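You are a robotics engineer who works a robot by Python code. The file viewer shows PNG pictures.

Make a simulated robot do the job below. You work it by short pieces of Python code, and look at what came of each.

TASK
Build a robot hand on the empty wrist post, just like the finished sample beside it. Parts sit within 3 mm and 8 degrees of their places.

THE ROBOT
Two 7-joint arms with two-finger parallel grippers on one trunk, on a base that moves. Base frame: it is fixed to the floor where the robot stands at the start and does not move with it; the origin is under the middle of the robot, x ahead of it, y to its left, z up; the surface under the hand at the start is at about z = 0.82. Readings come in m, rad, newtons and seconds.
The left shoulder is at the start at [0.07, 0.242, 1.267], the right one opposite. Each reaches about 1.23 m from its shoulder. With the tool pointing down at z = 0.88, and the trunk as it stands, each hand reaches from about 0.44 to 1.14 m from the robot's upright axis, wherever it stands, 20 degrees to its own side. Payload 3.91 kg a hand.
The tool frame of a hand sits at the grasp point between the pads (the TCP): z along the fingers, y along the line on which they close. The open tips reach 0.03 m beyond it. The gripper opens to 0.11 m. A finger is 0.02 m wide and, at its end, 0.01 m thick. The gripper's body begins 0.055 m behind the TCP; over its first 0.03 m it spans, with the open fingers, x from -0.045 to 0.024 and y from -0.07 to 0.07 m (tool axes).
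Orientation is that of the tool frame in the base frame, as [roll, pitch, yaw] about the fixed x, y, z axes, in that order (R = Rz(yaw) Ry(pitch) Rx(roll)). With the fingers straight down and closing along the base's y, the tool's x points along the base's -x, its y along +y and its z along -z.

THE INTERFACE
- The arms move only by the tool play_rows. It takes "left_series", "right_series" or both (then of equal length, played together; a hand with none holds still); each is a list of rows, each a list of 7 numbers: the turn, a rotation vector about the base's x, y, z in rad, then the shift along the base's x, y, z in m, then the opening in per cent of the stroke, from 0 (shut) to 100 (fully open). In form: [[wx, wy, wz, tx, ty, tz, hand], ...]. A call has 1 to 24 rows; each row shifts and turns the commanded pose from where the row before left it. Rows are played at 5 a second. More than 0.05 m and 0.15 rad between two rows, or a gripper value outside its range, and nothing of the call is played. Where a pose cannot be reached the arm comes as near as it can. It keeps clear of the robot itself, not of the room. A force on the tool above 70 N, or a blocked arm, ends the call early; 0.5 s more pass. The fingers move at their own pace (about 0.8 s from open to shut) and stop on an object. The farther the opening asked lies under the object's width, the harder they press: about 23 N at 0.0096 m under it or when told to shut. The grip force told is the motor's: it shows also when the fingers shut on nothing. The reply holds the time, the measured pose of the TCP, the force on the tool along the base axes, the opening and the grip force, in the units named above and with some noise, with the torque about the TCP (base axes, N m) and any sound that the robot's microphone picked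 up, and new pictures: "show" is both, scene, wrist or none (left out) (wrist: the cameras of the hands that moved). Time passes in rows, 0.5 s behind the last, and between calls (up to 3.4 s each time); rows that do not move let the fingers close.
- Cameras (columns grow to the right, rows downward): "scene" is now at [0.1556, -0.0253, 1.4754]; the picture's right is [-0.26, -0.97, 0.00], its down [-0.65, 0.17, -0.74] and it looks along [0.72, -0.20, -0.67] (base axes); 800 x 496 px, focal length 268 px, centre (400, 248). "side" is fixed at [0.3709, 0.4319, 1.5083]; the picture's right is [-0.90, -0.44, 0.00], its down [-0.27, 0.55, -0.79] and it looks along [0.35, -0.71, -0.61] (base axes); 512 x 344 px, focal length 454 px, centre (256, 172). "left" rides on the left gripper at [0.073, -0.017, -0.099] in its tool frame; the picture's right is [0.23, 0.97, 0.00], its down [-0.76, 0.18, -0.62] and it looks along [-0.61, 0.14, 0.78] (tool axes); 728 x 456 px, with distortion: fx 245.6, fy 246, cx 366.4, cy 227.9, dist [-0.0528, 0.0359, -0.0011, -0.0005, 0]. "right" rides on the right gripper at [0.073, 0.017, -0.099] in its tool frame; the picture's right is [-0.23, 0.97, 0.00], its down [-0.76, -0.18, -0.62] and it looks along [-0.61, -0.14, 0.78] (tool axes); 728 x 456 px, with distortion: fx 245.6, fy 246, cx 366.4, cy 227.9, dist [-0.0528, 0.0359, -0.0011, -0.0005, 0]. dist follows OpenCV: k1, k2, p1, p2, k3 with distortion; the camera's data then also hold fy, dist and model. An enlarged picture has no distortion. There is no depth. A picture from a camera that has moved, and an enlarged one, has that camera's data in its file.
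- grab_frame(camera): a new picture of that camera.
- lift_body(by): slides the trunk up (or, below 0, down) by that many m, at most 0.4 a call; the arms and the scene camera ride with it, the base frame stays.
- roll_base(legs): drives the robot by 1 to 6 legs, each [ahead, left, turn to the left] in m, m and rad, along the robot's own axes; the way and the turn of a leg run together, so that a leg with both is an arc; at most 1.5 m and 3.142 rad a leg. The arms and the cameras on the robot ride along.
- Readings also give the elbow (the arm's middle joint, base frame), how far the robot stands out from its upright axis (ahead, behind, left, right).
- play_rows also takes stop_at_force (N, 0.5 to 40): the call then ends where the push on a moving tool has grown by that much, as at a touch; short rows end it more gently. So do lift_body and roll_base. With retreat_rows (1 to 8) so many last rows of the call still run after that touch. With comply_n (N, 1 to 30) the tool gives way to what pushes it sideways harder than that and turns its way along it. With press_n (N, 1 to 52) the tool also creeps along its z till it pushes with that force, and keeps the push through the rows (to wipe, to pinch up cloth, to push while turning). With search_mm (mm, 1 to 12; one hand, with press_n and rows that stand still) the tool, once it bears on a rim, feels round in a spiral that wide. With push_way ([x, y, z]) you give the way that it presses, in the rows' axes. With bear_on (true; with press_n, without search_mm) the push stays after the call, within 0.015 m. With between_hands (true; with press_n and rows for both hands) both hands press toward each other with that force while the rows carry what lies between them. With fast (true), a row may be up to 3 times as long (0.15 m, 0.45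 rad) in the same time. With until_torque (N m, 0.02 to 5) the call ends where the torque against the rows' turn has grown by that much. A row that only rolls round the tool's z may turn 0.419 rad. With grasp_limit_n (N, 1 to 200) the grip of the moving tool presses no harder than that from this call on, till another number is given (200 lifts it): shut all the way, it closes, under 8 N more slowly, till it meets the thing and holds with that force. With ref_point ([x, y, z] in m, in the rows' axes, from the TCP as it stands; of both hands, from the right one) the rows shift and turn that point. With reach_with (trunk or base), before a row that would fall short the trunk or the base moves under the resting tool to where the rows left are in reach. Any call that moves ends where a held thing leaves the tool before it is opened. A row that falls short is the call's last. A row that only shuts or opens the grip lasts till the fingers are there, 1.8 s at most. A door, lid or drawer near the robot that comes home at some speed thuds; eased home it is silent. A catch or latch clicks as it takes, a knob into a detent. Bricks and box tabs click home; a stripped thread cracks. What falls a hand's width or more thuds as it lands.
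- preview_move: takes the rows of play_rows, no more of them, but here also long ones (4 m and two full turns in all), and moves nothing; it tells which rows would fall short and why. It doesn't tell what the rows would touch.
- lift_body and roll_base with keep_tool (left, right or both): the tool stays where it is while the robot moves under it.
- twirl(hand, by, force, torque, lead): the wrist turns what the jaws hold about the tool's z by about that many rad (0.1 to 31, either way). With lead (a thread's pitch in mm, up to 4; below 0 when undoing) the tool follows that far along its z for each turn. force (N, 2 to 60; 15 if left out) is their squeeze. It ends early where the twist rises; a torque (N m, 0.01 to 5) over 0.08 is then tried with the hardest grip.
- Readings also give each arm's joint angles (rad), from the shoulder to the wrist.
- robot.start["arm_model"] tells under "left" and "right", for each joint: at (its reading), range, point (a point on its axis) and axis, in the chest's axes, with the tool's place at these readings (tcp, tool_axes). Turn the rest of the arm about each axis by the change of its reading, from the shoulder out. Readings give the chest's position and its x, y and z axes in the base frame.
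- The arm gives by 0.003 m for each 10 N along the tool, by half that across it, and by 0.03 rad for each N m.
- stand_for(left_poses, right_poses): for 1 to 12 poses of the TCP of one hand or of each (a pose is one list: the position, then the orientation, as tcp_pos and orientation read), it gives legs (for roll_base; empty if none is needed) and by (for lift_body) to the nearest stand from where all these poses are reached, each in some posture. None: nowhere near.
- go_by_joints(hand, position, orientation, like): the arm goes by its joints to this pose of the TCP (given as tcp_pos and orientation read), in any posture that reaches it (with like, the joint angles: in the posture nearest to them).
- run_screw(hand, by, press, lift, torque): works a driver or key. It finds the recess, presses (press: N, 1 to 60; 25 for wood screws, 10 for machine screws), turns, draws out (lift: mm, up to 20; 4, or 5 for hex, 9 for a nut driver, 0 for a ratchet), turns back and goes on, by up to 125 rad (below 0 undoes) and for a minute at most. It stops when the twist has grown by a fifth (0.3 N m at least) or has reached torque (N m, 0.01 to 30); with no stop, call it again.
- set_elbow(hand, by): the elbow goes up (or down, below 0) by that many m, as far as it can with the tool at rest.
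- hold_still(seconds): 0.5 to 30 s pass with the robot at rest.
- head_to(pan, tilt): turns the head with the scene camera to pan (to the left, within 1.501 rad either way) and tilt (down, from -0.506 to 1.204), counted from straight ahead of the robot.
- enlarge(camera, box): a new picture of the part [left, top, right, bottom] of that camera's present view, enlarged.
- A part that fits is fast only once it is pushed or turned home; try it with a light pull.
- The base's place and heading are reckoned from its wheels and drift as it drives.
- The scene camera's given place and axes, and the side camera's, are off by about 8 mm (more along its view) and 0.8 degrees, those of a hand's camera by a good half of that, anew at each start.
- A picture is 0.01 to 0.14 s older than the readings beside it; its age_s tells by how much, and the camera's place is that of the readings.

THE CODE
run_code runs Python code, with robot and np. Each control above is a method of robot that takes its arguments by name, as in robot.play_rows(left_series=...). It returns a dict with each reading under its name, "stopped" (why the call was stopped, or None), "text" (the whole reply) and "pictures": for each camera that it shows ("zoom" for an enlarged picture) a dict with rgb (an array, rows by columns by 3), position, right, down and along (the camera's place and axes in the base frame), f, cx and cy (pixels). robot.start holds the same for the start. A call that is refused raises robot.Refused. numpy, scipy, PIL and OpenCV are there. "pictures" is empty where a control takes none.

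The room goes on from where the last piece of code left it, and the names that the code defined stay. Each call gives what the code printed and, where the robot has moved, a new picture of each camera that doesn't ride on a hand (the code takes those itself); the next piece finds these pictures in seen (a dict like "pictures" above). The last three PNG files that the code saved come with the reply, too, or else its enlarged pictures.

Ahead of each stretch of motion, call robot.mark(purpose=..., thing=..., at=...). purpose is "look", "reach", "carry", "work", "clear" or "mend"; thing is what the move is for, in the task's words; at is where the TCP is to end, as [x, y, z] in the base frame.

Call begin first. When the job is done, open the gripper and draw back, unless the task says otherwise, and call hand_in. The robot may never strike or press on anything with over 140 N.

Request:
begin()

```text
The code runs in /workdir/runs/start0.
time_s: 0.0
left_tcp_pos: [0.8649, 0.0304, 1.0858]
left_orientation: [3.14, 0.0, -3.14]
left_wrist_force: [0.0, 0.8, -0.2]
left_moment: [0.04, 0.01, 0.03]
left_finger_gap: 0.11
left_grip_force: 0.1
left_joint angles: [1.162, 0.314, -0.909, 1.508, 1.091, -2.023, 0.946]
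left_elbow: [0.5591, 0.3842, 1.0822]
right_tcp_pos: [0.9071, -0.2427, 0.9422]
right_orientation: [3.14, -0.001, -3.141]
right_wrist_force: [-0.4, -0.3, 0.7]
right_moment: [0.05, -0.05, 0.01]
right_finger_gap: 0.1098
right_grip_force: 0.0
right_joint angles: [0.831, 0.363, -0.485, 1.433, 0.665, -2.026, 0.44]
right_elbow: [0.4681, -0.4154, 0.9465]
trunk travel left (down, up): [-0.712, 0.228]
robot x, y, heading: [0.0005, 0.0051, 0.001]
stands out: [0.972, 0.27, 0.478, 0.512]
chest position: [0.0148, -0.0006, 1.2659]
chest axes: [[0.9999, 0.0, -0.0115], [0.0, 1.0, 0.0009], [0.0115, -0.0009, 0.9999]]
head pan, tilt: [-0.265, 0.724]
at 0 s; pictures: scene, side
```

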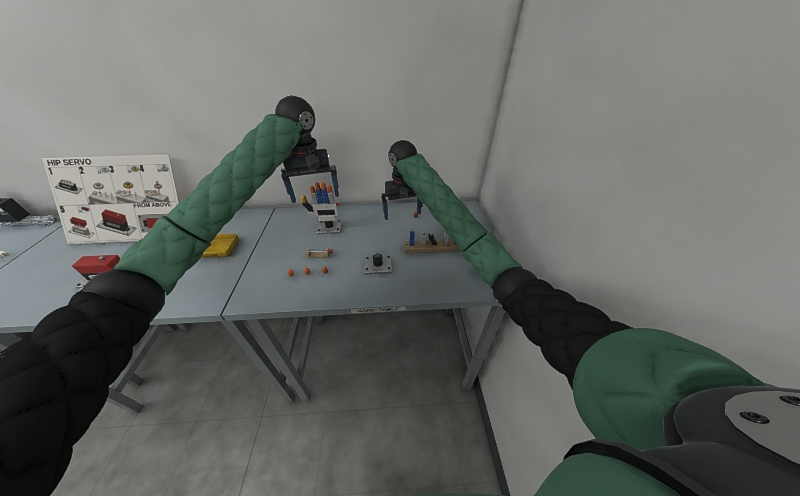

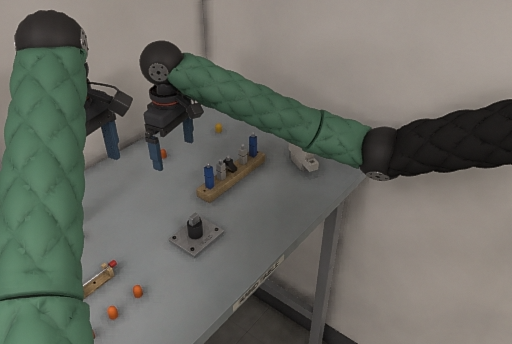

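```python
from PIL import Image
import json
def save(p,name):
    Image.fromarray(np.asarray(p['rgb']).astype('uint8')).save(name)
def cam(p):
    return {k:(np.round(v,4).tolist() if k!='rgb' and not isinstance(v,str) else v) for k,v in p.items() if k!='rgb'}
print(robot.start.keys())
print(robot.start['arm_model'])
Z={}
def zoom(c,box,name):
    r=robot.enlarge(camera=c,box=box)
    p=r['pictures']['zoom']; Z[name]=p; save(p,name+'.png'); print(name,p['rgb'].shape,cam(p)); return p
zoom('scene',[270,170,400,290],'a')
zoom('scene',[350,180,490,290],'b')
zoom('side',[170,100,340,270],'c')
```

```text
dict_keys(['stopped', 'text', 'time_s', 'left_tcp_pos', 'left_orientation', 'left_wrist_force', 'left_moment', 'left_finger_gap', 'left_grip_force', 'left_joint angles', 'left_elbow', 'right_tcp_pos', 'right_orientation', 'right_wrist_force', 'right_moment', 'right_finger_gap', 'right_grip_force', 'right_joint angles', 'right_elbow', 'trunk travel left (down, up)', 'robot x, y, heading', 'stands out', 'chest position', 'chest axes', 'head pan, tilt', 'pictures', 'arm_model'])
{'left': {'at': [1.16256, 0.31486, -0.90897, 1.50849, 1.09118, -2.02353, 0.94632], 'range': [[-1.15192, 2.96706], [-0.40143, 2.56563], [-2.56563, 2.56563], [0.03491, 2.51327], [-2.86234, 2.86234], [-2.00713, 2.00713], [-3.00197, 3.00197]], 'point': [[0.0554, 0.157, 0.0013], [0.0554, 0.2436, 0.0012], [0.1977, 0.2938, -0.0585], [0.5469, 0.3831, -0.1801], [0.6608, 0.2799, -0.1231], [0.8362, 0.0324, 0.0295], [0.8374, 0.0324, -0.0255]], 'axis': [[0.0, -1.0, 0.0009], [0.3865, 0.0008, 0.9223], [-0.877, -0.3094, 0.3677], [-0.1293, -0.5851, -0.8006], [-0.5166, 0.7289, -0.4493], [-0.8106, -0.5854, -0.0177], [-0.0222, 0.0004, 0.9998]], 'slides': [False, False, False, False, False, False, False], 'tcp': [0.8404, 0.0324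, -0.1605], 'tool_axes': [[-0.9998, -0.0009, -0.0222], [-0.0009, 1.0, -0.0004], [0.0222, -0.0004, -0.9998]]}, 'right': {'at': [0.83025, 0.3632, -0.48503, 1.43239, 0.66567, -2.02703, 0.43982], 'range': [[-1.15192, 2.96706], [-0.40143, 2.56563], [-2.56563, 2.56563], [0.03491, 2.51327], [-2.86234, 2.86234], [-2.00713, 2.00713], [-3.00197, 3.00197]], 'point': [[0.0554, -0.1548, 0.0016], [0.0554, -0.2414, 0.0016], [0.1685, -0.2991, -0.0993], [0.4589, -0.4176, -0.3146], [0.6091, -0.3717, -0.2671], [0.8814, -0.2417, -0.1116], [0.8826, -0.2418, -0.1666]], 'axis': [[0.0, -1.0, 0.0009], [-0.6661, -0.0006, -0.7459], [0.6972, -0.3557, -0.6224], [0.0762, -0.8265, 0.5578], [0.8022, 0.3831, 0.458], [0.4257, -0.9048, 0.0111], [0.0224, -0.0018, -0.9997]], 'slides': [False, False, False, False, False, False, False], 'tcp': [0.8856, -0.242, -0.3016], 'tool_axes': [[-0.9998, 0.0, -0.0224], [0.0, 1.0, -0.0018], [0.0224, -0.0018, -0.9997]]}}
a (496, 800, 3) {'position': [0.1556, -0.0253, 1.4754], 'right': [-0.2617, -0.9652, 0.0022], 'down': [-0.6477, 0.1739, -0.7418], 'along': [0.7156, -0.1955, -0.6706], 'f': 1105.7, 'cx': 668.7, 'cy': 322.4, 'age_s': 0.112}
b (496, 800, 3) {'position': [0.1556, -0.0253, 1.4754], 'right': [-0.2617, -0.9652, 0.0022], 'down': [-0.6477, 0.1739, -0.7418], 'along': [0.7156, -0.1955, -0.6706], 'f': 1206.2, 'cx': 309.8, 'cy': 306.6, 'age_s': 0.112}
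c (344, 512, 3) {'position': [0.3709, 0.4319, 1.5083], 'right': [-0.8974, -0.4412, 0.0], 'down': [-0.2711, 0.5515, -0.7889], 'along': [0.348, -0.7079, -0.6146], 'f': 918.2, 'cx': 258.0, 'cy': 145.7, 'age_s': 0.134}
at 0 s; pictures: a.png, b.png, c.png
```

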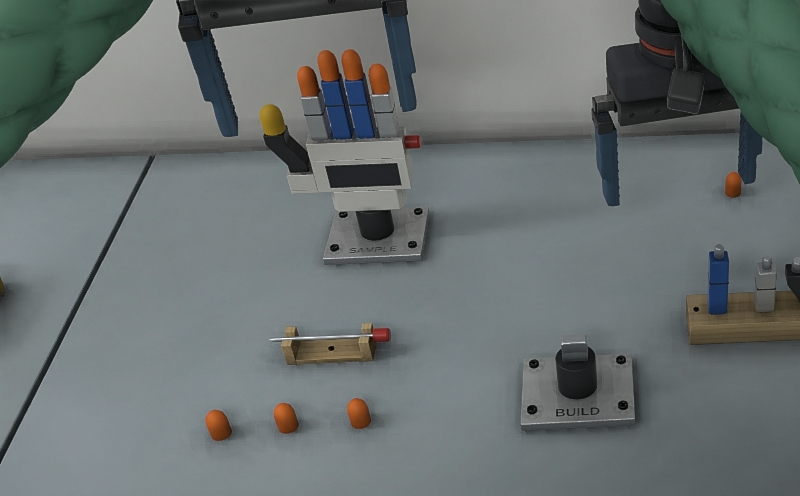

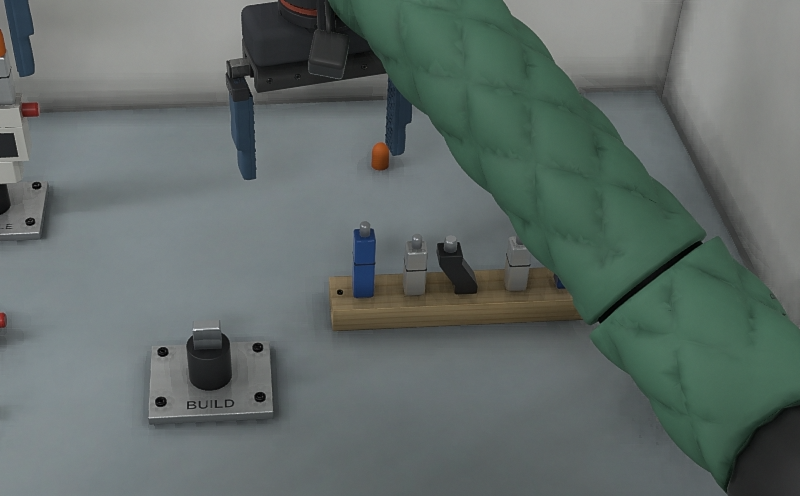

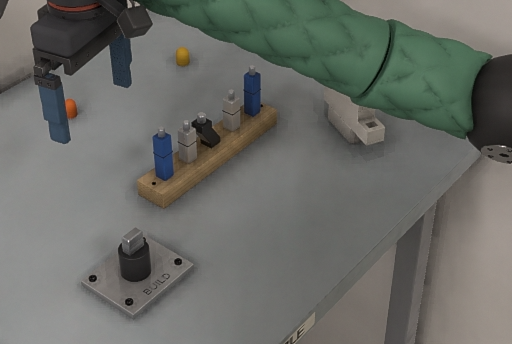

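```python
zoom('scene',[295,175,355,240],'a2')
for c in ['left','right']:
    r=robot.grab_frame(camera=c); p=r['pictures'][c]; Z[c+'0']=p; save(p,c+'0.png'); print(cam(p))
```

```text
a2 (496, 800, 3) {'position': [0.1556, -0.0253, 1.4754], 'right': [-0.2617, -0.9652, 0.0022], 'down': [-0.6477, 0.1739, -0.7418], 'along': [0.7156, -0.1955, -0.6706], 'f': 2041.3, 'cx': 972.3, 'cy': 557.0, 'age_s': 0.112}
{'position': [0.7904, 0.0125, 1.1841], 'right': [-0.2284, 0.9735, 0.0025], 'down': [0.7621, 0.1771, 0.6228], 'along': [0.6059, 0.1441, -0.7824], 'f': 245.6, 'cx': 366.4, 'cy': 227.9, 'fy': 246.0, 'dist': [-0.0528, 0.0359, -0.0011, -0.0005, 0.0], 'model': 'radial', 'age_s': 0.123}
{'position': [0.836, -0.2256, 1.0406], 'right': [0.228, 0.9737, -0.0], 'down': [0.7614, -0.1782, 0.6232], 'along': [0.6068, -0.1421, -0.782], 'f': 245.6, 'cx': 366.4, 'cy': 227.9, 'fy': 246.0, 'dist': [-0.0528, 0.0359, -0.0011, -0.0005, 0.0], 'model': 'radial', 'age_s': 0.116}
at 0 s; pictures: a2.png, left0.png, right0.png
```

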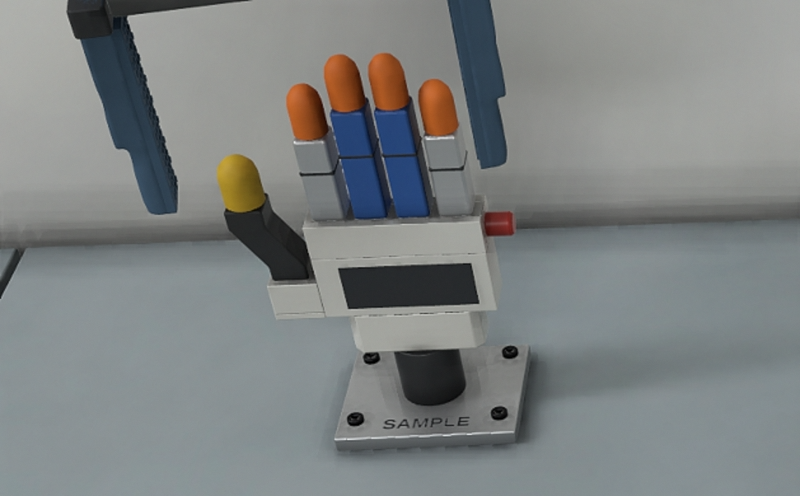

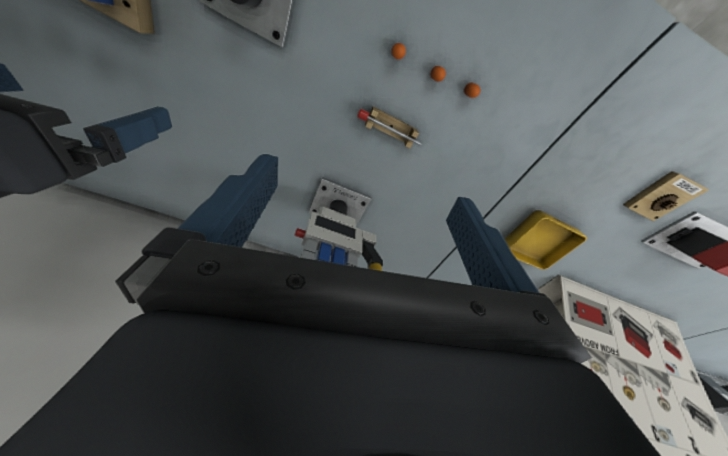

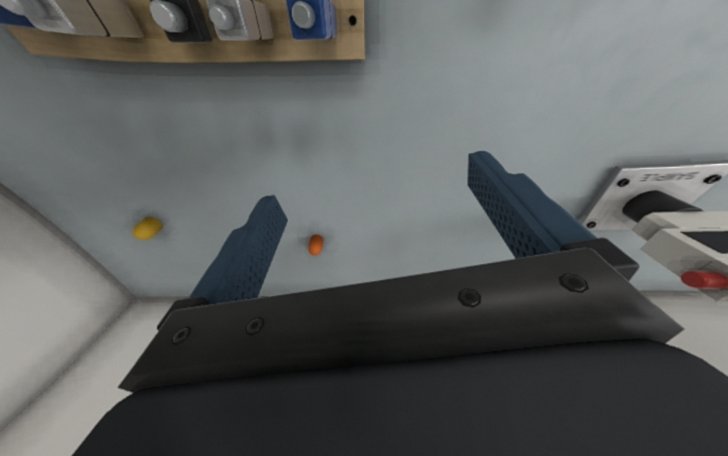

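```python
zoom('side',[265,125,345,185],'s_palm')
zoom('side',[190,125,275,205],'s_rack')
zoom('side',[160,205,230,262],'s_post')
```

```text
s_palm (344, 512, 3) {'position': [0.3709, 0.4319, 1.5083], 'right': [-0.8974, -0.4412, 0.0], 'down': [-0.2711, 0.5515, -0.7889], 'along': [0.348, -0.7079, -0.6146], 'f': 2601.6, 'cx': -24.9, 'cy': 269.5, 'age_s': 0.134}
s_rack (344, 512, 3) {'position': [0.3709, 0.4319, 1.5083], 'right': [-0.8974, -0.4412, 0.0], 'down': [-0.2711, 0.5515, -0.7889], 'along': [0.348, -0.7079, -0.6146], 'f': 1951.2, 'cx': 357.1, 'cy': 202.1, 'age_s': 0.134}
s_post (344, 512, 3) {'position': [0.3709, 0.4319, 1.5083], 'right': [-0.8974, -0.4412, 0.0], 'down': [-0.2711, 0.5515, -0.7889], 'along': [0.348, -0.7079, -0.6146], 'f': 2738.5, 'cx': 624.1, 'cy': -199.2, 'age_s': 0.134}
at 0 s; pictures: s_palm.png, s_rack.png, s_post.png
```

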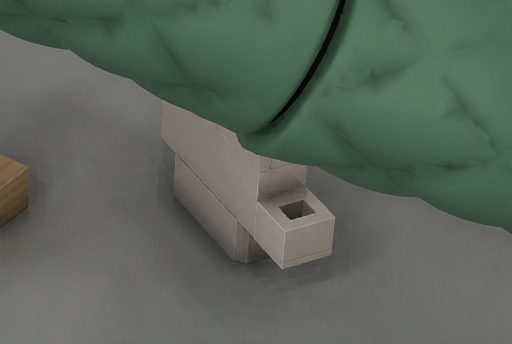

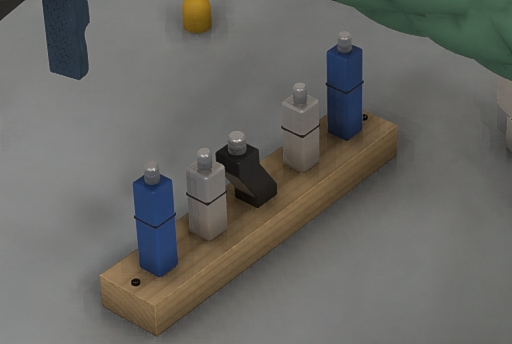

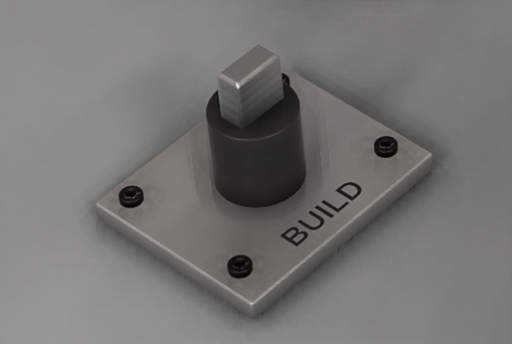

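```python
zoom('scene',[400,220,470,260],'c_rack')
zoom('scene',[345,243,410,280],'c_post')
zoom('scene',[282,240,345,282],'c_pin')
```

```text
c_rack (496, 800, 3) {'position': [0.1556, -0.0253, 1.4754], 'right': [-0.2617, -0.9652, 0.0022], 'down': [-0.6477, 0.1739, -0.7418], 'along': [0.7156, -0.1955, -0.6706], 'f': 3057.3, 'cx': 0.0, 'cy': 339.4, 'age_s': 0.112}
c_post (496, 800, 3) {'position': [0.1556, -0.0253, 1.4754], 'right': [-0.2617, -0.9652, 0.0022], 'down': [-0.6477, 0.1739, -0.7418], 'along': [0.7156, -0.1955, -0.6706], 'f': 3292.4, 'cx': 676.9, 'cy': 81.8, 'age_s': 0.112}
c_pin (496, 800, 3) {'position': [0.1556, -0.0253, 1.4754], 'right': [-0.2617, -0.9652, 0.0022], 'down': [-0.6477, 0.1739, -0.7418], 'along': [0.7156, -0.1955, -0.6706], 'f': 3159.2, 'cx': 1421.5, 'cy': 94.5, 'age_s': 0.112}
at 0 s; pictures: c_rack.png, c_post.png, c_pin.png
```

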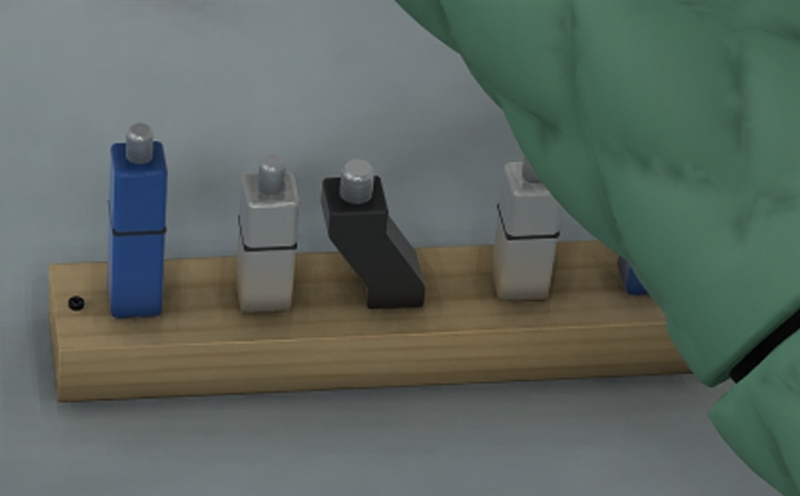

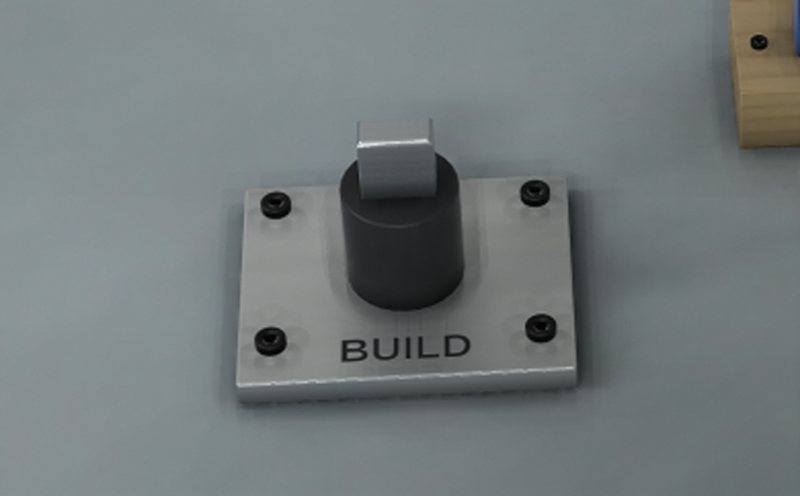

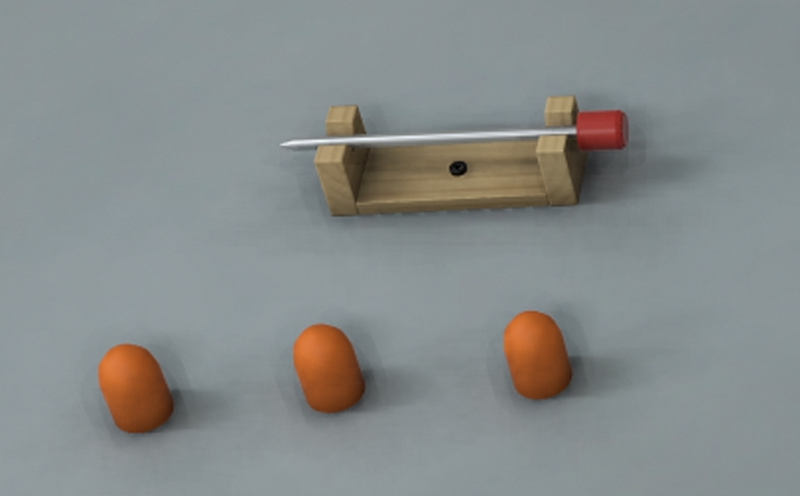

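```python
import cv2
from scipy.spatial.transform import Rotation as Rot
from scipy.optimize import least_squares
np.set_printoptions(precision=4,suppress=True,linewidth=150)
def Rc(p): return np.array([p['right'],p['down'],p['along']]).T
def ray(p,uv):
    u,v=uv
    if 'dist' in p and p['dist'] is not None and np.any(p['dist']):
        K=np.array([[p['f'],0,p['cx']],[0,p.get('fy',p['f']),p['cy']],[0,0,1.]])
        x,y=cv2.undistortPointsIter(np.array([[[u,v]]],float),K,np.array(p['dist'],float),None,None,(3,100,1e-10))[0,0]
    else:
        x=(u-p['cx'])/p['f']; y=(v-p['cy'])/p['f']
    d=Rc(p)@np.array([x,y,1.]); return np.array(p['position'],float),d/np.linalg.norm(d)
def onz(p,uv,z):
    o,d=ray(p,uv); return o+d*(z-o[2])/d[2]
def proj(p,X):
    X=np.atleast_2d(X); c=(X-np.array(p['position']))@Rc(p)
    x=c[:,0]/c[:,2]; y=c[:,1]/c[:,2]
    if 'dist' in p and p['dist'] is not None and np.any(p['dist']):
        k1,k2,p1,p2,k3=p['dist']; r2=x*x+y*y; s=1+k1*r2+k2*r2*r2+k3*r2**3
        x,y=x*s+2*p1*x*y+p2*(r2+2*x*x), y*s+p1*(r2+2*y*y)+2*p2*x*y
    return np.c_[p['cx']+p['f']*x,p['cy']+p.get('fy',p['f'])*y]
def tri(*obs):
    A=np.zeros((3,3));b=np.zeros(3);rs=[]
    for p,uv in obs:
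        o,d=ray(p,uv);M=np.eye(3)-np.outer(d,d);A+=M;b+=M@o;rs.append((o,M))
    X=np.linalg.solve(A,b); return X,[round(float(np.linalg.norm(M@(X-o)))*1000,1) for o,M in rs]
cp,sp=Z['c_post'],Z['s_post']
for a,b in [((276,202),(131,193)),((270,338),(240,263)),((541,325),(386,144))]:
    print('screw',tri((cp,a),(sp,b)), onz(cp,a,0.83), onz(sp,b,0.83))
print('tenon top',tri((cp,(396,131)),(sp,(250,64))))
cr,sr=Z['c_rack'],Z['s_rack']
for a,b in [((139,130),(152,167)),((271,163),(205,154)),((357,168),(237,137)),((76,302),(135,282))]:
    print('rack',tri((cr,a),(sr,b)))
print('far cap',tri((Z['b'],(380,156)),(Z['right0'],(316,245))))
print('yellow',tri((Z['c'],(183,57)),(Z['right0'],(147,228))))
for a,b in [((135,388),(472,90)),((328,368),(438,73)),((537,355),(399,50)),((602,130),(363,115)),((281,146),(423,144))]:
    print('caps,pin',tri((Z['c_pin'],a),(Z['left0'],b)))
print('palm',onz(Z['s_palm'],(245,262),0.82),onz(Z['s_palm'],(174,193),0.82),onz(Z['s_palm'],(297,210),0.86))
print('sample',[onz(Z['a2'],u,0.83) for u in [(355,418),(499,412),(510,351),(371,357)]])
zoom('left',[280,165,400,275],'l_sample')
zoom('right',[570,140,728,320],'r_sample')
zoom('right',[0,0,380,120],'r_rack')
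```

```text
screw (array([ 0.8191, -0.0888,  0.8268]), [6.8, 6.8]) [ 0.8249 -0.0915  0.83  ] [ 0.8098 -0.0804  0.83  ]
screw (array([ 0.7682, -0.0782,  0.8265]), [6.8, 6.8]) [ 0.7735 -0.0808  0.83  ] [ 0.7593 -0.0697  0.83  ]
screw (array([ 0.7533, -0.1492,  0.8262]), [7.5, 7.5]) [ 0.7593 -0.1523  0.83  ] [ 0.7436 -0.1389  0.83  ]
tenon top (array([ 0.785 , -0.1189,  0.8769]), [7.2, 7.2])
rack (array([ 0.8274, -0.2495,  0.9084]), [8.7, 8.7])
rack (array([ 0.8191, -0.2888,  0.8937]), [9.0, 9.0])
rack (array([ 0.814 , -0.3145,  0.8901]), [9.2, 9.2])
rack (array([ 0.8334, -0.2333,  0.8397]), [8.2, 8.2])
far cap (array([ 0.9868, -0.3145,  0.8598]), [1.8, 1.8])
yellow (array([ 0.9474, -0.5068,  0.8191]), [6.2, 6.2])
caps,pin (array([0.8126, 0.1577, 0.8363]), [1.4, 1.4])
caps,pin (array([0.8053, 0.107 , 0.838 ]), [0.8, 0.8])
caps,pin (array([0.7946, 0.0526, 0.8392]), [0.5, 0.5])
caps,pin (array([0.8706, 0.0274, 0.8495]), [0.3, 0.3])
caps,pin (array([0.8885, 0.1171, 0.8487]), [0.4, 0.4])
palm [ 0.6583 -0.4171  0.82  ] [ 0.7053 -0.4501  0.82  ] [ 0.6352 -0.4104  0.86  ]
sample [array([1.0277, 0.0626, 0.83  ]), array([ 1.0138, -0.0087,  0.83  ]), array([ 1.0651, -0.0193,  0.83  ]), array([1.0787, 0.0521, 0.83  ])]
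l_sample (453, 728, 3) {'position': [0.7904, 0.0125, 1.1841], 'right': [-0.2284, 0.9735, 0.0025], 'down': [0.7621, 0.1771, 0.6228], 'along': [0.6059, 0.1441, -0.7824], 'f': 1005.9, 'cx': 473.0, 'cy': 259.1, 'age_s': 0.123}
r_sample (453, 728, 3) {'position': [0.836, -0.2256, 1.0406], 'right': [0.228, 0.9737, -0.0], 'down': [0.7614, -0.1782, 0.6232], 'along': [0.6068, -0.1421, -0.782], 'f': 607.1, 'cx': -323.6, 'cy': 220.5, 'age_s': 0.116}
r_rack (453, 728, 3) {'position': [0.836, -0.2256, 1.0406], 'right': [0.228, 0.9737, -0.0], 'down': [0.7614, -0.1782, 0.6232], 'along': [0.6068, -0.1421, -0.782], 'f': 495.8, 'cx': 699.6, 'cy': 562.3, 'age_s': 0.116}
at 0 s; pictures: l_sample.png, r_sample.png, r_rack.png
```

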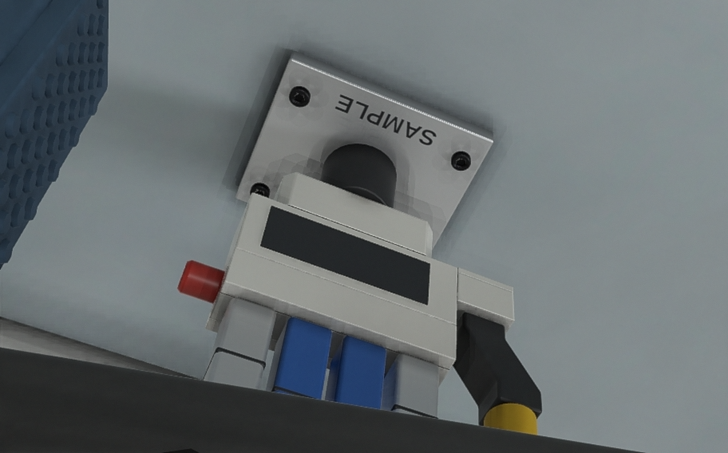

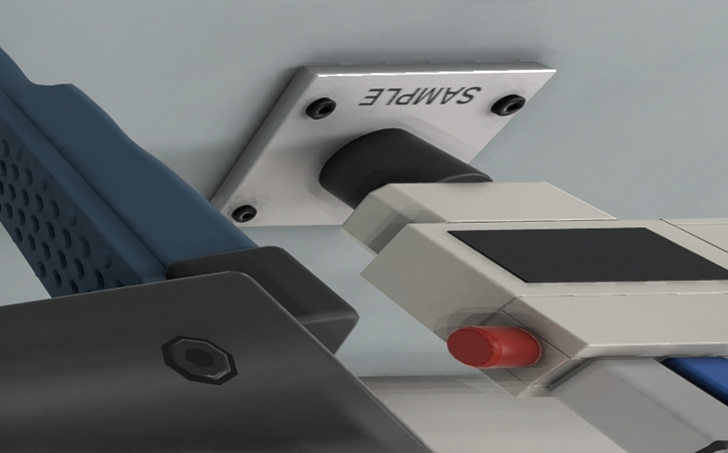

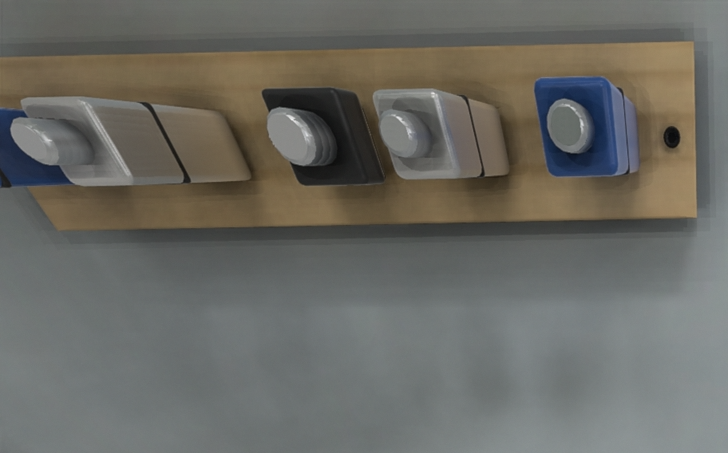

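```python
zoom('scene',[298,198,350,238],'a3')
zoom('scene',[298,178,350,212],'a4')
zoom('right',[640,200,728,310],'r_sample2')
```

```text
a3 (496, 800, 3) {'position': [0.1556, -0.0253, 1.4754], 'right': [-0.2617, -0.9652, 0.0022], 'down': [-0.6477, 0.1739, -0.7418], 'along': [0.7156, -0.1955, -0.6706], 'f': 3317.1, 'cx': 1342.4, 'cy': 620.0, 'age_s': 0.112}
a4 (496, 800, 3) {'position': [0.1556, -0.0253, 1.4754], 'right': [-0.2617, -0.9652, 0.0022], 'down': [-0.6477, 0.1739, -0.7418], 'along': [0.7156, -0.1955, -0.6706], 'f': 3902.5, 'cx': 1508.7, 'cy': 1021.2, 'age_s': 0.112}
r_sample2 (453, 728, 3) {'position': [0.836, -0.2256, 1.0406], 'right': [0.228, 0.9737, -0.0], 'down': [0.7614, -0.1782, 0.6232], 'along': [0.6068, -0.1421, -0.782], 'f': 1005.9, 'cx': -914.0, 'cy': 113.6, 'age_s': 0.116}
at 0 s; pictures: a3.png, a4.png, r_sample2.png
```

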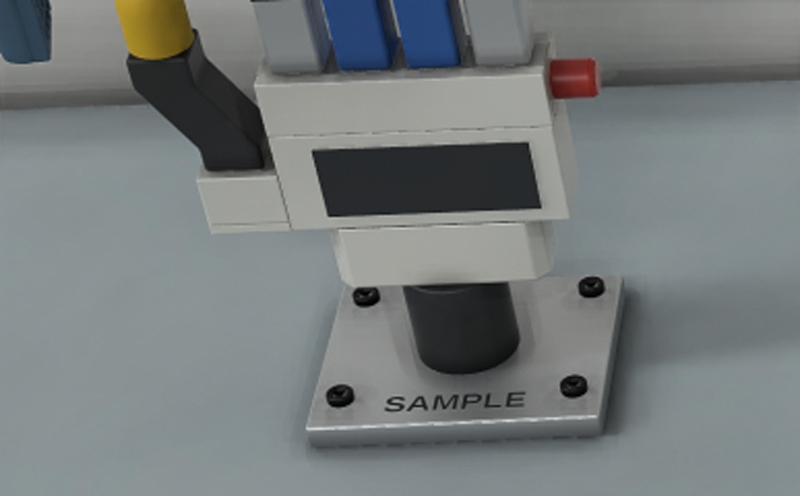

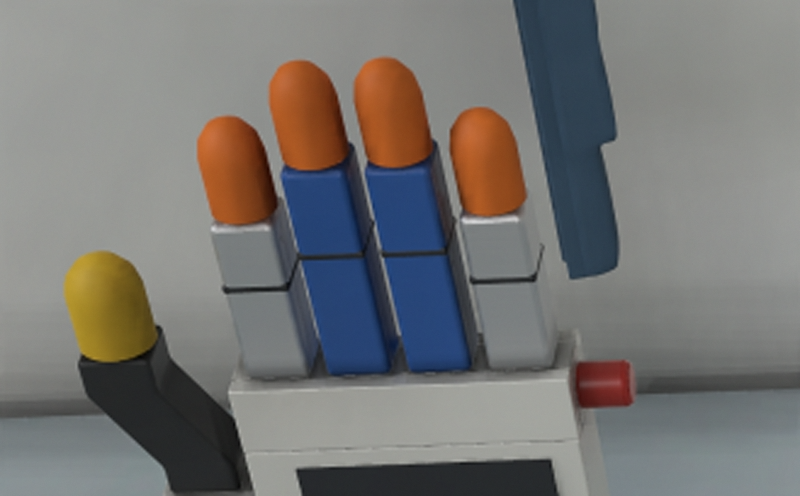

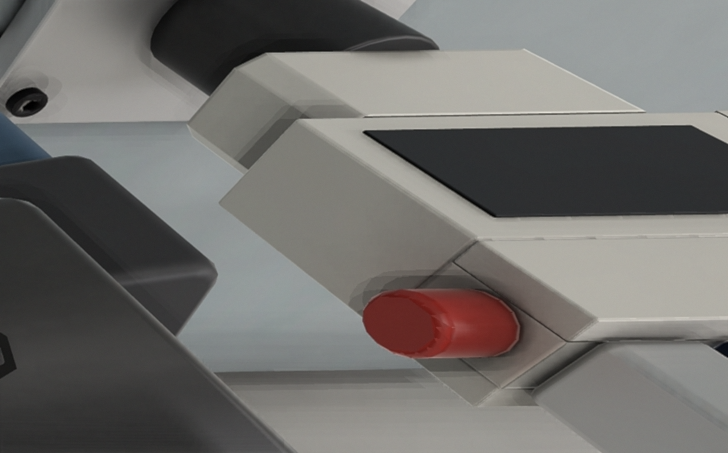

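```python
CAMOF={}
for k in Z:
    CAMOF[k]='scene' if np.allclose(Z[k]['position'],Z['a']['position']) else 'side' if np.allclose(Z[k]['position'],Z['c']['position']) else 'left' if np.allclose(Z[k]['position'],Z['left0']['position']) else 'right'
CORR={c:np.zeros(6) for c in ['scene','side','left','right']}
def corr(p,x):
    q={k:v for k,v in p.items()}
    R=Rc(p); U,_,Vt=np.linalg.svd(R); R=U@Vt
    q['position']=np.array(p['position'])+R@x[:3]
    R2=R@Rot.from_rotvec(x[3:]).as_matrix()
    q['right'],q['down'],q['along']=R2.T
    return q
def P(name): return corr(Z[name],CORR[CAMOF[name]])
OBS=[]
def ob(img,d,s=2.0):
    for k,v in d.items(): OBS.append((img,k,np.array(v,float),s))
ob('a3',dict(sFL=(340,393),sFR=(573,383),sBR=(591,284),sBL=(366,294),spFL=(307,430),spFR=(602,419),spBR=(624,277),
  wBL=(351,286),wBR=(535,280),pBL=(290,229),pBR=(569,218),pMR=(553,127),pML=(267,137),pTL=(256,85),pTR=(544,74),tBL=(211,233),tTL=(198,180),tTR=(276,175),
  kTL=(312,150),kTR=(528,142),kBR=(542,208),kBL=(328,217),pinend=(596,77)))
ob('l_sample',dict(sFR=(299,95),sFL=(461,160),sBR=(260,191),spFR=(293,57),spFL=(493,139),kBR=(271,206),kBL=(431,263),kTL=(428,305),kTR=(260,245),pBR=(251,193),pBL=(458,267),pTL=(455,358),pTR=(220,291),tBL=(513,287),tTL=(514,319),tTR=(457,300),wBR=(297,173),wBL=(428,220),pinend=(185,276)))
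ob('r_sample',dict(sFR=(321,107),sFL=(509,104),sBR=(244,212),spFR=(303,67),spFL=(556,70)))
ob('r_sample2',dict(kBR=(363,131),kBL=(691,126),kTR=(496,217),pBR=(299,119),pMR=(479,240),pTR=(595,320),wBR=(270,52),wBL=(524,50),pinend=(399,324),pBRb=(219,202),pTRb=(476,406)))
ob('c_post',dict(bBL=(276,202),bFL=(270,338),bFR=(541,325),bBR=(535,190),bpFL=(236,384),bpFR=(577,368),ten=(396,131)))
ob('s_post',dict(bBL=(131,193),bFL=(240,263),bFR=(386,144),bpFL=(251,305),bpFR=(433,154),ten=(250,64)))
ob('c_rack',dict(f1=(139,130),f2=(271,163),f3=(357,168),rs=(76,302),rFL=(59,350),rBL=(50,266)))
ob('s_rack',dict(f1=(152,167),f2=(205,154),f3=(237,137),rs=(135,282),rFL=(156,306),rBL=(100,274),f4=(300,87)))
ob('r_rack',dict(f1=(567,126),f2=(399,133),f3=(289,136),f4=(34,141),rs=(672,137),rFL=(693,42),rBL=(697,217)))
ob('c_pin',dict(c1=(135,388),c2=(328,368),c3=(537,355),ph=(602,130),pt=(281,146),ps=(458,167)),4)
ob('left0',dict(c1=(472,90),c2=(438,73),c3=(399,50),ph=(363,115),pt=(423,144),ps=(390,126)),1)
ob('b',dict(c4=(380,156)));ob('right0',dict(c4=(316,245),c5=(147,228)),1.5);ob('c',dict(c5=(183,57)))
PTS={}
def BA(extra=None,verbose=True):
    names=sorted({o[1] for o in OBS}); cnt={n:len({o[0] for o in OBS if o[1]==n}) for n in names}
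    names=[n for n in names if cnt[n]>1]
    for n in names:
        if n not in PTS: PTS[n]=tri(*[(P(o[0]),o[2]) for o in OBS if o[1]==n])[0]
    cams=list(CORR); x0=np.r_[np.concatenate([CORR[c] for c in cams]),np.concatenate([PTS[n] for n in names])]
    ob_=[o for o in OBS if o[1] in names]; imgs=sorted({o[0] for o in ob_})
    def f(x):
        cc={c:x[6*i:6*i+6] for i,c in enumerate(cams)}; pts=dict(zip(names,x[6*len(cams):].reshape(-1,3)))
        r=[]
        for im in imgs:
            oo=[o for o in ob_ if o[0]==im]; q=corr(Z[im],cc[CAMOF[im]])
            r.append(((proj(q,np.array([pts[o[1]] for o in oo]))-np.array([o[2] for o in oo]))/np.array([[o[3]] for o in oo])).ravel())
        for c in cams:
            s=1 if c in('scene','side') else 0.55
            r.append(cc[c]/(s*np.array([.005,.005,.009,.009,.009,.009])))
        if extra: r.append(np.array(extra(pts)))
        return np.concatenate(r)
    s=least_squares(f,x0,loss='soft_l1',x_scale=0.001)
    for i,c in enumerate(cams): CORR[c]=s.x[6*i:6*i+6]
    PTS.update(zip(names,s.x[6*len(cams):].reshape(-1,3)))
    if verbose:
        for c in cams: print(c,CORR[c][:3]*1000,np.degrees(CORR[c][3:]))
        for o in ob_:
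            e=proj(P(o[0]),PTS[o[1]])[0]-o[2]
            if np.linalg.norm(e)>2*o[3]: print('res',o[0],o[1],e)
    return s
def ex(p):
    zs=[p[k][2] for k in ['sFL','sFR','sBR','bBL','bFL','bFR']]
    r=[(z-np.mean(zs))/0.0003 for z in zs]
    r+=[(np.linalg.norm(p['sFL']-p['sFR'])-np.linalg.norm(p['bFL']-p['bFR']))/0.0003]
    return r
s=BA(ex)
for k,v in PTS.items(): print(k,v)
```

```text
scene [-1.6871  1.5346  3.6432] [-0.4412  0.0741  0.5703]
side [-1.3023 -1.6939  0.3858] [ 0.3978  0.0765 -0.2333]
left [ 0.5794  0.9716 -3.078 ] [-0.1195 -0.0653 -0.0043]
right [-1.1665 -1.0089  1.9193] [-0.141   0.3911 -0.1209]
res l_sample pTR [ 2.6178 -9.1263]
res r_sample spFR [0.9446 6.3576]
bBL [ 0.8147 -0.0893  0.8302]
bFL [ 0.764  -0.0785  0.8303]
bFR [ 0.7489 -0.1488  0.8303]
bpFL [ 0.7527 -0.0669  0.8274]
bpFR [ 0.7334 -0.1546  0.8276]
c1 [0.8127 0.1603 0.8308]
c2 [0.8053 0.1092 0.8314]
c3 [0.7943 0.054  0.8318]
c4 [ 1.0129 -0.3267  0.8273]
c5 [ 0.9457 -0.5008  0.8286]
f1 [ 0.8246 -0.2503  0.9093]
f2 [ 0.8163 -0.2892  0.8947]
f3 [ 0.8108 -0.3148  0.8915]
f4 [ 0.7998 -0.3678  0.8951]
kBL [1.028  0.0525 0.8874]
kBR [ 1.0148 -0.01    0.8875]
kTL [1.0286 0.0522 0.9109]
kTR [ 1.0148 -0.01    0.9113]
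pBL [1.031  0.0642 0.8829]
pBR [ 1.0138 -0.0176  0.8829]
pMR [ 1.0136 -0.0179  0.9164]
pTL [1.0297 0.063  0.935 ]
pTR [ 1.0138 -0.0185  0.9342]
ph [0.8734 0.0283 0.8387]
pinend [ 1.023  -0.0327  0.9247]
ps [0.8819 0.0707 0.8271]
pt [0.8915 0.1195 0.8395]
rBL [ 0.8489 -0.2303  0.8412]
rFL [ 0.81   -0.222   0.8416]
rs [ 0.8281 -0.2327  0.8431]
sBR [ 1.0512 -0.0198  0.8302]
sFL [1.0159 0.0612 0.8302]
sFR [ 1.0008 -0.0091  0.8302]
spFL [1.0044 0.0723 0.8276]
spFR [ 0.9879 -0.0151  0.8237]
tBL [1.0366 0.0875 0.8822]
tTL [1.0359 0.0869 0.9019]
tTR [1.031  0.064  0.9026]
ten [ 0.7814 -0.1193  0.8795]
wBL [1.0286 0.0508 0.8603]
wBR [ 1.0163 -0.0036  0.8607]
at 0 s; pictures: none, as the robot has not moved
```

```python
YAW=-0.205
print(np.arctan2(*(PTS['bFL']-PTS['bFR'])[:2]), np.arctan2(*(PTS['sFL']-PTS['sFR'])[:2]),np.arctan2(*(PTS['rs']*0+PTS['f1']-PTS['f4'])[:2]))
U=np.array([np.cos(YAW),np.sin(YAW),0]);V=np.array([-np.sin(YAW),np.cos(YAW),0]);W=np.array([0,0,1.])
POST=(PTS['bBL']+PTS['bFR'])/2; POST[2]=0; print(POST)
def toT(X): X=np.array(X)-POST; return np.array([X@U,X@V,X[2]])
def fromT(u,v,z): return POST+u*U+v*V+z*W
print('corner back right',toT(onz(P('b'),(660,90),0.82)), 'edge',toT(onz(P('b'),(760,290),0.82)),'back',toT(onz(P('b'),(100,113),0.82)))
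sc=corr(robot.start['pictures']['scene'],CORR['scene'])
print('front',toT(onz(sc,(222,315),0.82)),toT(onz(sc,(490,301),0.82)))
print('wall floor',toT(onz(sc,(478,380),0.)),toT(onz(sc,(503,480),0.)))
for uv,z in [((245,262),0.82),((174,193),0.82),((297,210),0.862),((285,229),0.862),((335,219),0.862),((307,188),0.862),((257,201),0.862)]:
    print(uv,onz(P('s_palm'),uv,z),toT(onz(P('s_palm'),uv,z)))
print('elbow',toT(robot.start['right_elbow']))
r=robot.preview_move(right_series=[[0,0,1.2,-0.1,-0.1,0.04,60],[0,0,1.3,-0.12,-0.09,0.0,60],[0,0,0,0,0,-0.09,60]])
print(r)
```

```text
0.21241766599005074 0.21285555609823756 0.20877743461442064
[ 0.7818 -0.119   0.    ]
corner back right [ 0.3698 -0.4467  0.82  ] edge [ 0.0717 -0.4439  0.82  ] back [0.3697 0.1051 0.82  ]
front [-0.1662  0.4441  0.82  ] [-0.1723 -0.3291  0.82  ]
wall floor [-0.0894 -0.4775  0.    ] [-0.4916 -0.4685  0.    ]
(245, 262) [ 0.6643 -0.4326  0.82  ] [-0.0512 -0.3309  0.82  ]
(174, 193) [ 0.712  -0.4662  0.82  ] [ 0.0024 -0.3541  0.82  ]
(297, 210) [ 0.6402 -0.4235  0.862 ] [-0.0767 -0.3269  0.862 ]
(285, 229) [ 0.6399 -0.4086  0.862 ] [-0.0799 -0.3124  0.862 ]
(335, 219) [ 0.6237 -0.4246  0.862 ] [-0.0926 -0.3314  0.862 ]
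(307, 188) [ 0.642  -0.4403  0.862 ] [-0.0714 -0.343   0.862 ]
(257, 201) [ 0.6576 -0.422   0.862 ] [-0.0599 -0.3218  0.862 ]
elbow [-0.2468 -0.354   0.9465]
{'stopped': None, 'text': 'every row is in reach', 'every row is in reach': '', 'pictures': {}}
at 0 s; pictures: scene, side
```

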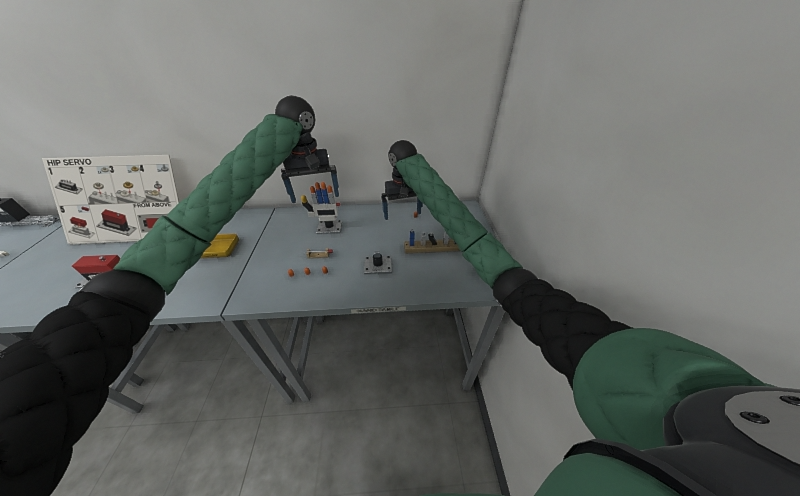

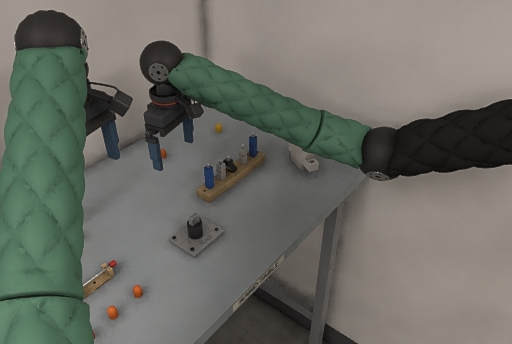

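```python
YAW=-0.2115
U=np.array([np.cos(YAW),np.sin(YAW),0]);V=np.array([-np.sin(YAW),np.cos(YAW),0])
AM=robot.start['arm_model']
def fk(side,q,cpos,cR):
    m=AM[side]; R=np.eye(3); t=np.zeros(3); pts=[];axs=[]
    for i in range(7):
        a=np.array(m['axis'][i]);a/=np.linalg.norm(a);p=np.array(m['point'][i])
        pts.append(cpos+cR@(R@p+t)); axs.append(cR@R@a)
        Ri=Rot.from_rotvec(a*(q[i]-m['at'][i])).as_matrix()
        t=R@(p-Ri@p)+t; R=R@Ri
    return cpos+cR@(R@np.array(m['tcp'])+t), cR@R@np.array(m['tool_axes']).T, np.array(pts), np.array(axs)
st=robot.start
cpos=np.array(st['chest position']);cR=np.array(st['chest axes']).T
x,R,pts,_=fk('right',st['right_joint angles'],cpos,cR);print(x,st['right_tcp_pos'],pts[3],st['right_elbow']);print(R)
def Rdown(xang):  # tool down, tool x pointing at world angle xang
    x=np.array([np.cos(xang),np.sin(xang),0]);z=np.array([0,0,-1.]);return np.array([x,np.cross(z,x),z]).T
def track(side,q,X,Rt,cpos,cR,n=40):
    q=np.array(q,float); x0,R0,_,_=fk(side,q,cpos,cR); rg=np.array(AM[side]['range'])
    for s in np.linspace(0,1,n+1)[1:]:
        xs=x0+(X-x0)*s; Rs=Rot.from_rotvec(Rt*s).as_matrix()@R0
        for it in range(6):
            x,R,pts,axs=fk(side,q,cpos,cR)
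            J=np.r_[np.cross(axs,x-pts).T,axs.T]
            e=np.r_[xs-x,Rot.from_matrix(Rs@R.T).as_rotvec()]
            dq=np.linalg.pinv(J)@e
            bad=((q+dq)<rg[:,0]-0.02)|((q+dq)>rg[:,1]+0.02)
            if bad.any():
                J[:,bad]=0; dq=np.linalg.pinv(J,1e-3)@e
            q=q+dq
    x,R,pts,axs=fk(side,q,cpos,cR)
    return q,pts,np.linalg.norm(x-X)
for dy,dyaw,dz in [(0,0,0),(0,0,.15),(0.15,0,0),(0.15,0,0.15),(0.2,-0.21,0),(0.2,-0.21,0.15),(0.25,-0.3,0.1)]:
    Rb=Rot.from_rotvec([0,0,dyaw]).as_matrix(); cp2=Rb@cpos+dy*V+dz*W; cR2=Rb@cR
    for z in (0.98,0.9):
        x0,R0,_,_=fk('right',st['right_joint angles'],cp2,cR2)
        q,pts,e=track('right',st['right_joint angles'],np.array([0.685,-0.449,z]),np.array([0,0,2.5-dyaw]),cp2,cR2)
        print(dy,dyaw,dz,z,q.round(2),'elbowT',toT(pts[3]),round(e,3))
```

```text
[ 0.8972 -0.242   0.9548] [0.9071, -0.2427, 0.9422] [ 0.4703 -0.4178  0.946 ] [0.4681, -0.4154, 0.9465]
[[-0.9999 -0.      0.0134]
 [ 0.      1.     -0.0008]
 [-0.0134 -0.0008 -0.9998]]
0 0 0 0.98 [ 0.66  1.06 -0.6   1.92  1.24 -1.82 -1.88] elbowT [-0.3795 -0.678   1.0601] 0.0
0 0 0 0.9 [ 0.59  1.05 -0.66  1.88  1.17 -1.7  -1.91] elbowT [-0.3929 -0.6782  1.0428] 0.0
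0 0 0.15 0.98 [ 0.54  1.03 -0.72  1.82  1.12 -1.6  -1.93] elbowT [-0.4003 -0.6731  1.1752] 0.0
0 0 0.15 0.9 [ 0.51  0.99 -0.78  1.74  1.06 -1.49 -1.95] elbowT [-0.4051 -0.6616  1.1521] 0.0
0.15 0 0 0.98 [ 0.48  1.26 -0.45  1.84  1.33 -1.69 -2.11] elbowT [-0.4535 -0.5953  1.1226] 0.0
0.15 0 0 0.9 [ 0.42  1.24 -0.52  1.8   1.27 -1.57 -2.12] elbowT [-0.4583 -0.5912  1.1033] 0.0
0.15 0 0.15 0.98 [ 0.39  1.2  -0.58  1.74  1.22 -1.48 -2.14] elbowT [-0.4588 -0.583   1.231 ] 0.0
0.15 0 0.15 0.9 [ 0.37  1.15 -0.64  1.66  1.16 -1.38 -2.17] elbowT [-0.4565 -0.5688  1.2009] 0.0
0.2 -0.21 0 0.98 [ 0.8   1.   -0.69  1.69  1.21 -1.8  -2.24] elbowT [-0.476  -0.533   1.0709] 0.0
0.2 -0.21 0 0.9 [ 0.73  0.99 -0.73  1.65  1.17 -1.69 -2.26] elbowT [-0.4867 -0.5287  1.0494] 0.0
0.2 -0.21 0.15 0.98 [ 0.68  0.97 -0.77  1.59  1.13 -1.59 -2.28] elbowT [-0.4914 -0.5208  1.1795] 0.0
0.2 -0.21 0.15 0.9 [ 0.64  0.93 -0.82  1.51  1.08 -1.48 -2.31] elbowT [-0.4921 -0.5067  1.155 ] 0.0
0.25 -0.3 0.1 0.98 [ 0.81  0.91 -0.8   1.53  1.13 -1.67 -2.37] elbowT [-0.5048 -0.4773  1.1402] 0.0
0.25 -0.3 0.1 0.9 [ 0.75  0.88 -0.85  1.46  1.09 -1.56 -2.4 ] elbowT [-0.5081 -0.4655  1.1161] 0.0
at 0 s; pictures: none, as the robot has not moved
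```

```python
robot.mark(purpose="look",thing="free room to the left of the robot",at=list(st['right_tcp_pos']))
r=robot.head_to(pan=1.15,tilt=0.55)
print(r['text'])
p=r['pictures']['scene']; print(proj(p,np.array([[0.3709,0.4319,1.5083],[0.3,0.6,0.],[0.2,0.3,0.]])))
```

```text
time_s: 1.9
left_tcp_pos: [0.865, 0.0307, 1.0855]
left_orientation: [3.14, -0.002, -3.14]
left_wrist_force: [0.0, 0.2, -0.7]
left_moment: [-0.01, 0.02, 0.04]
left_finger_gap: 0.11
left_grip_force: 0.0
left_joint angles: [1.162, 0.314, -0.909, 1.508, 1.091, -2.025, 0.946]
left_elbow: [0.5591, 0.3842, 1.0822]
right_tcp_pos: [0.9066, -0.2428, 0.9423]
right_orientation: [3.14, -0.003, -3.141]
right_wrist_force: [-0.2, 0.6, -0.7]
right_moment: [-0.01, 0.0, 0.01]
right_finger_gap: 0.1098
right_grip_force: 0.1
right_joint angles: [0.829, 0.363, -0.485, 1.433, 0.667, -2.028, 0.44]
right_elbow: [0.4691, -0.4213, 0.9447]
trunk travel left (down, up): [-0.712, 0.228]
robot x, y, heading: [0.0005, 0.0051, 0.001]
stands out: [0.972, 0.27, 0.478, 0.513]
chest position: [0.0148, -0.0006, 1.2659]
chest axes: [[0.9999, 0.0, -0.0115], [0.0, 1.0, 0.0008], [0.0115, -0.0008, 0.9999]]
head pan, tilt: [1.148, 0.55]
[[476.0448  67.6376]
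 [396.1434 458.6696]
 [403.7631 561.2336]]
at 2 s; pictures: scene, side
```

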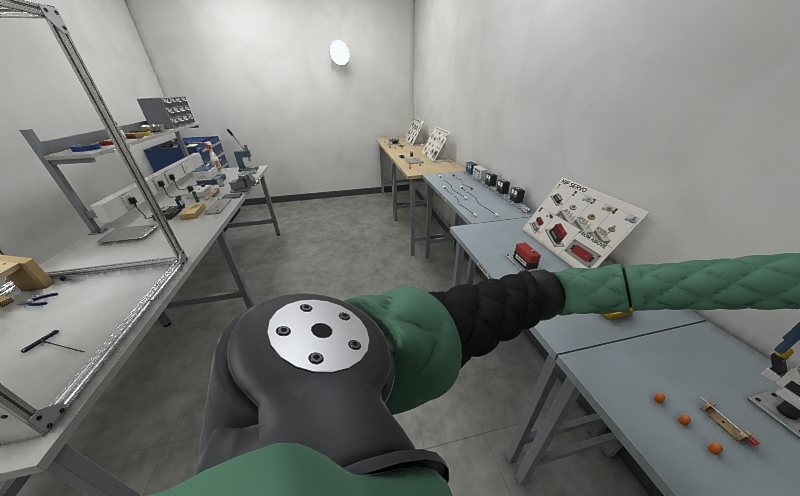

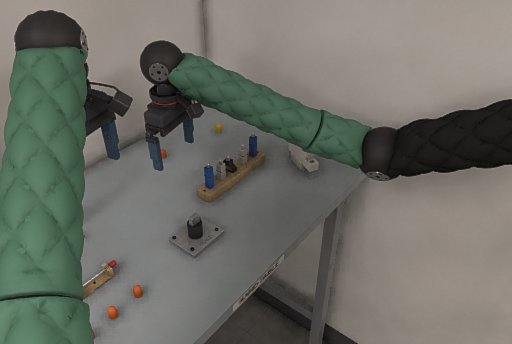

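```python
Z['h1']=p;CAMOF['h1']='scene'
for uv in [(45,462),(150,315),(265,167)]:
    print([toT(onz(P('h1'),uv,z)) for z in (0.75,0.9)])
print('robot',toT([0.0005,0.0051,0]))
goal=fromT(-0.665,0.28,0);print(goal)
for k,uv in dict(c1=(659,398),c2=(684,420),c3=(716,449)).items(): print(proj(P('h1'),PTS[k]),uv)
zoom('scene',[630,370,800,480],'h1z');CAMOF['h1z']='scene'
```

```text
[array([-1.4698,  0.5023,  0.75  ]), array([-1.3145,  0.4134,  0.9   ])]
[array([-1.4895,  0.9808,  0.75  ]), array([-1.3302,  0.7949,  0.9   ])]
[array([-1.4818,  3.0984,  0.75  ]), array([-1.324 ,  2.4829,  0.9   ])]
robot [-0.7899 -0.0426  0.    ]
[0.1904 0.2943 0.    ]
[[659.0288 396.4528]] (659, 398)
[[683.644  418.2012]] (684, 420)
[[713.657  446.2455]] (716, 449)
h1z (496, 800, 3) {'position': [0.1076, 0.0888, 1.4927], 'right': [0.912, -0.41, -0.0108], 'down': [-0.224, -0.4758, -0.8506], 'along': [0.3436, 0.7782, -0.5257], 'f': 1206.2, 'cx': -1003.6, 'cy': -550.1, 'age_s': 0.122}
at 2 s; pictures: h1z.png
```

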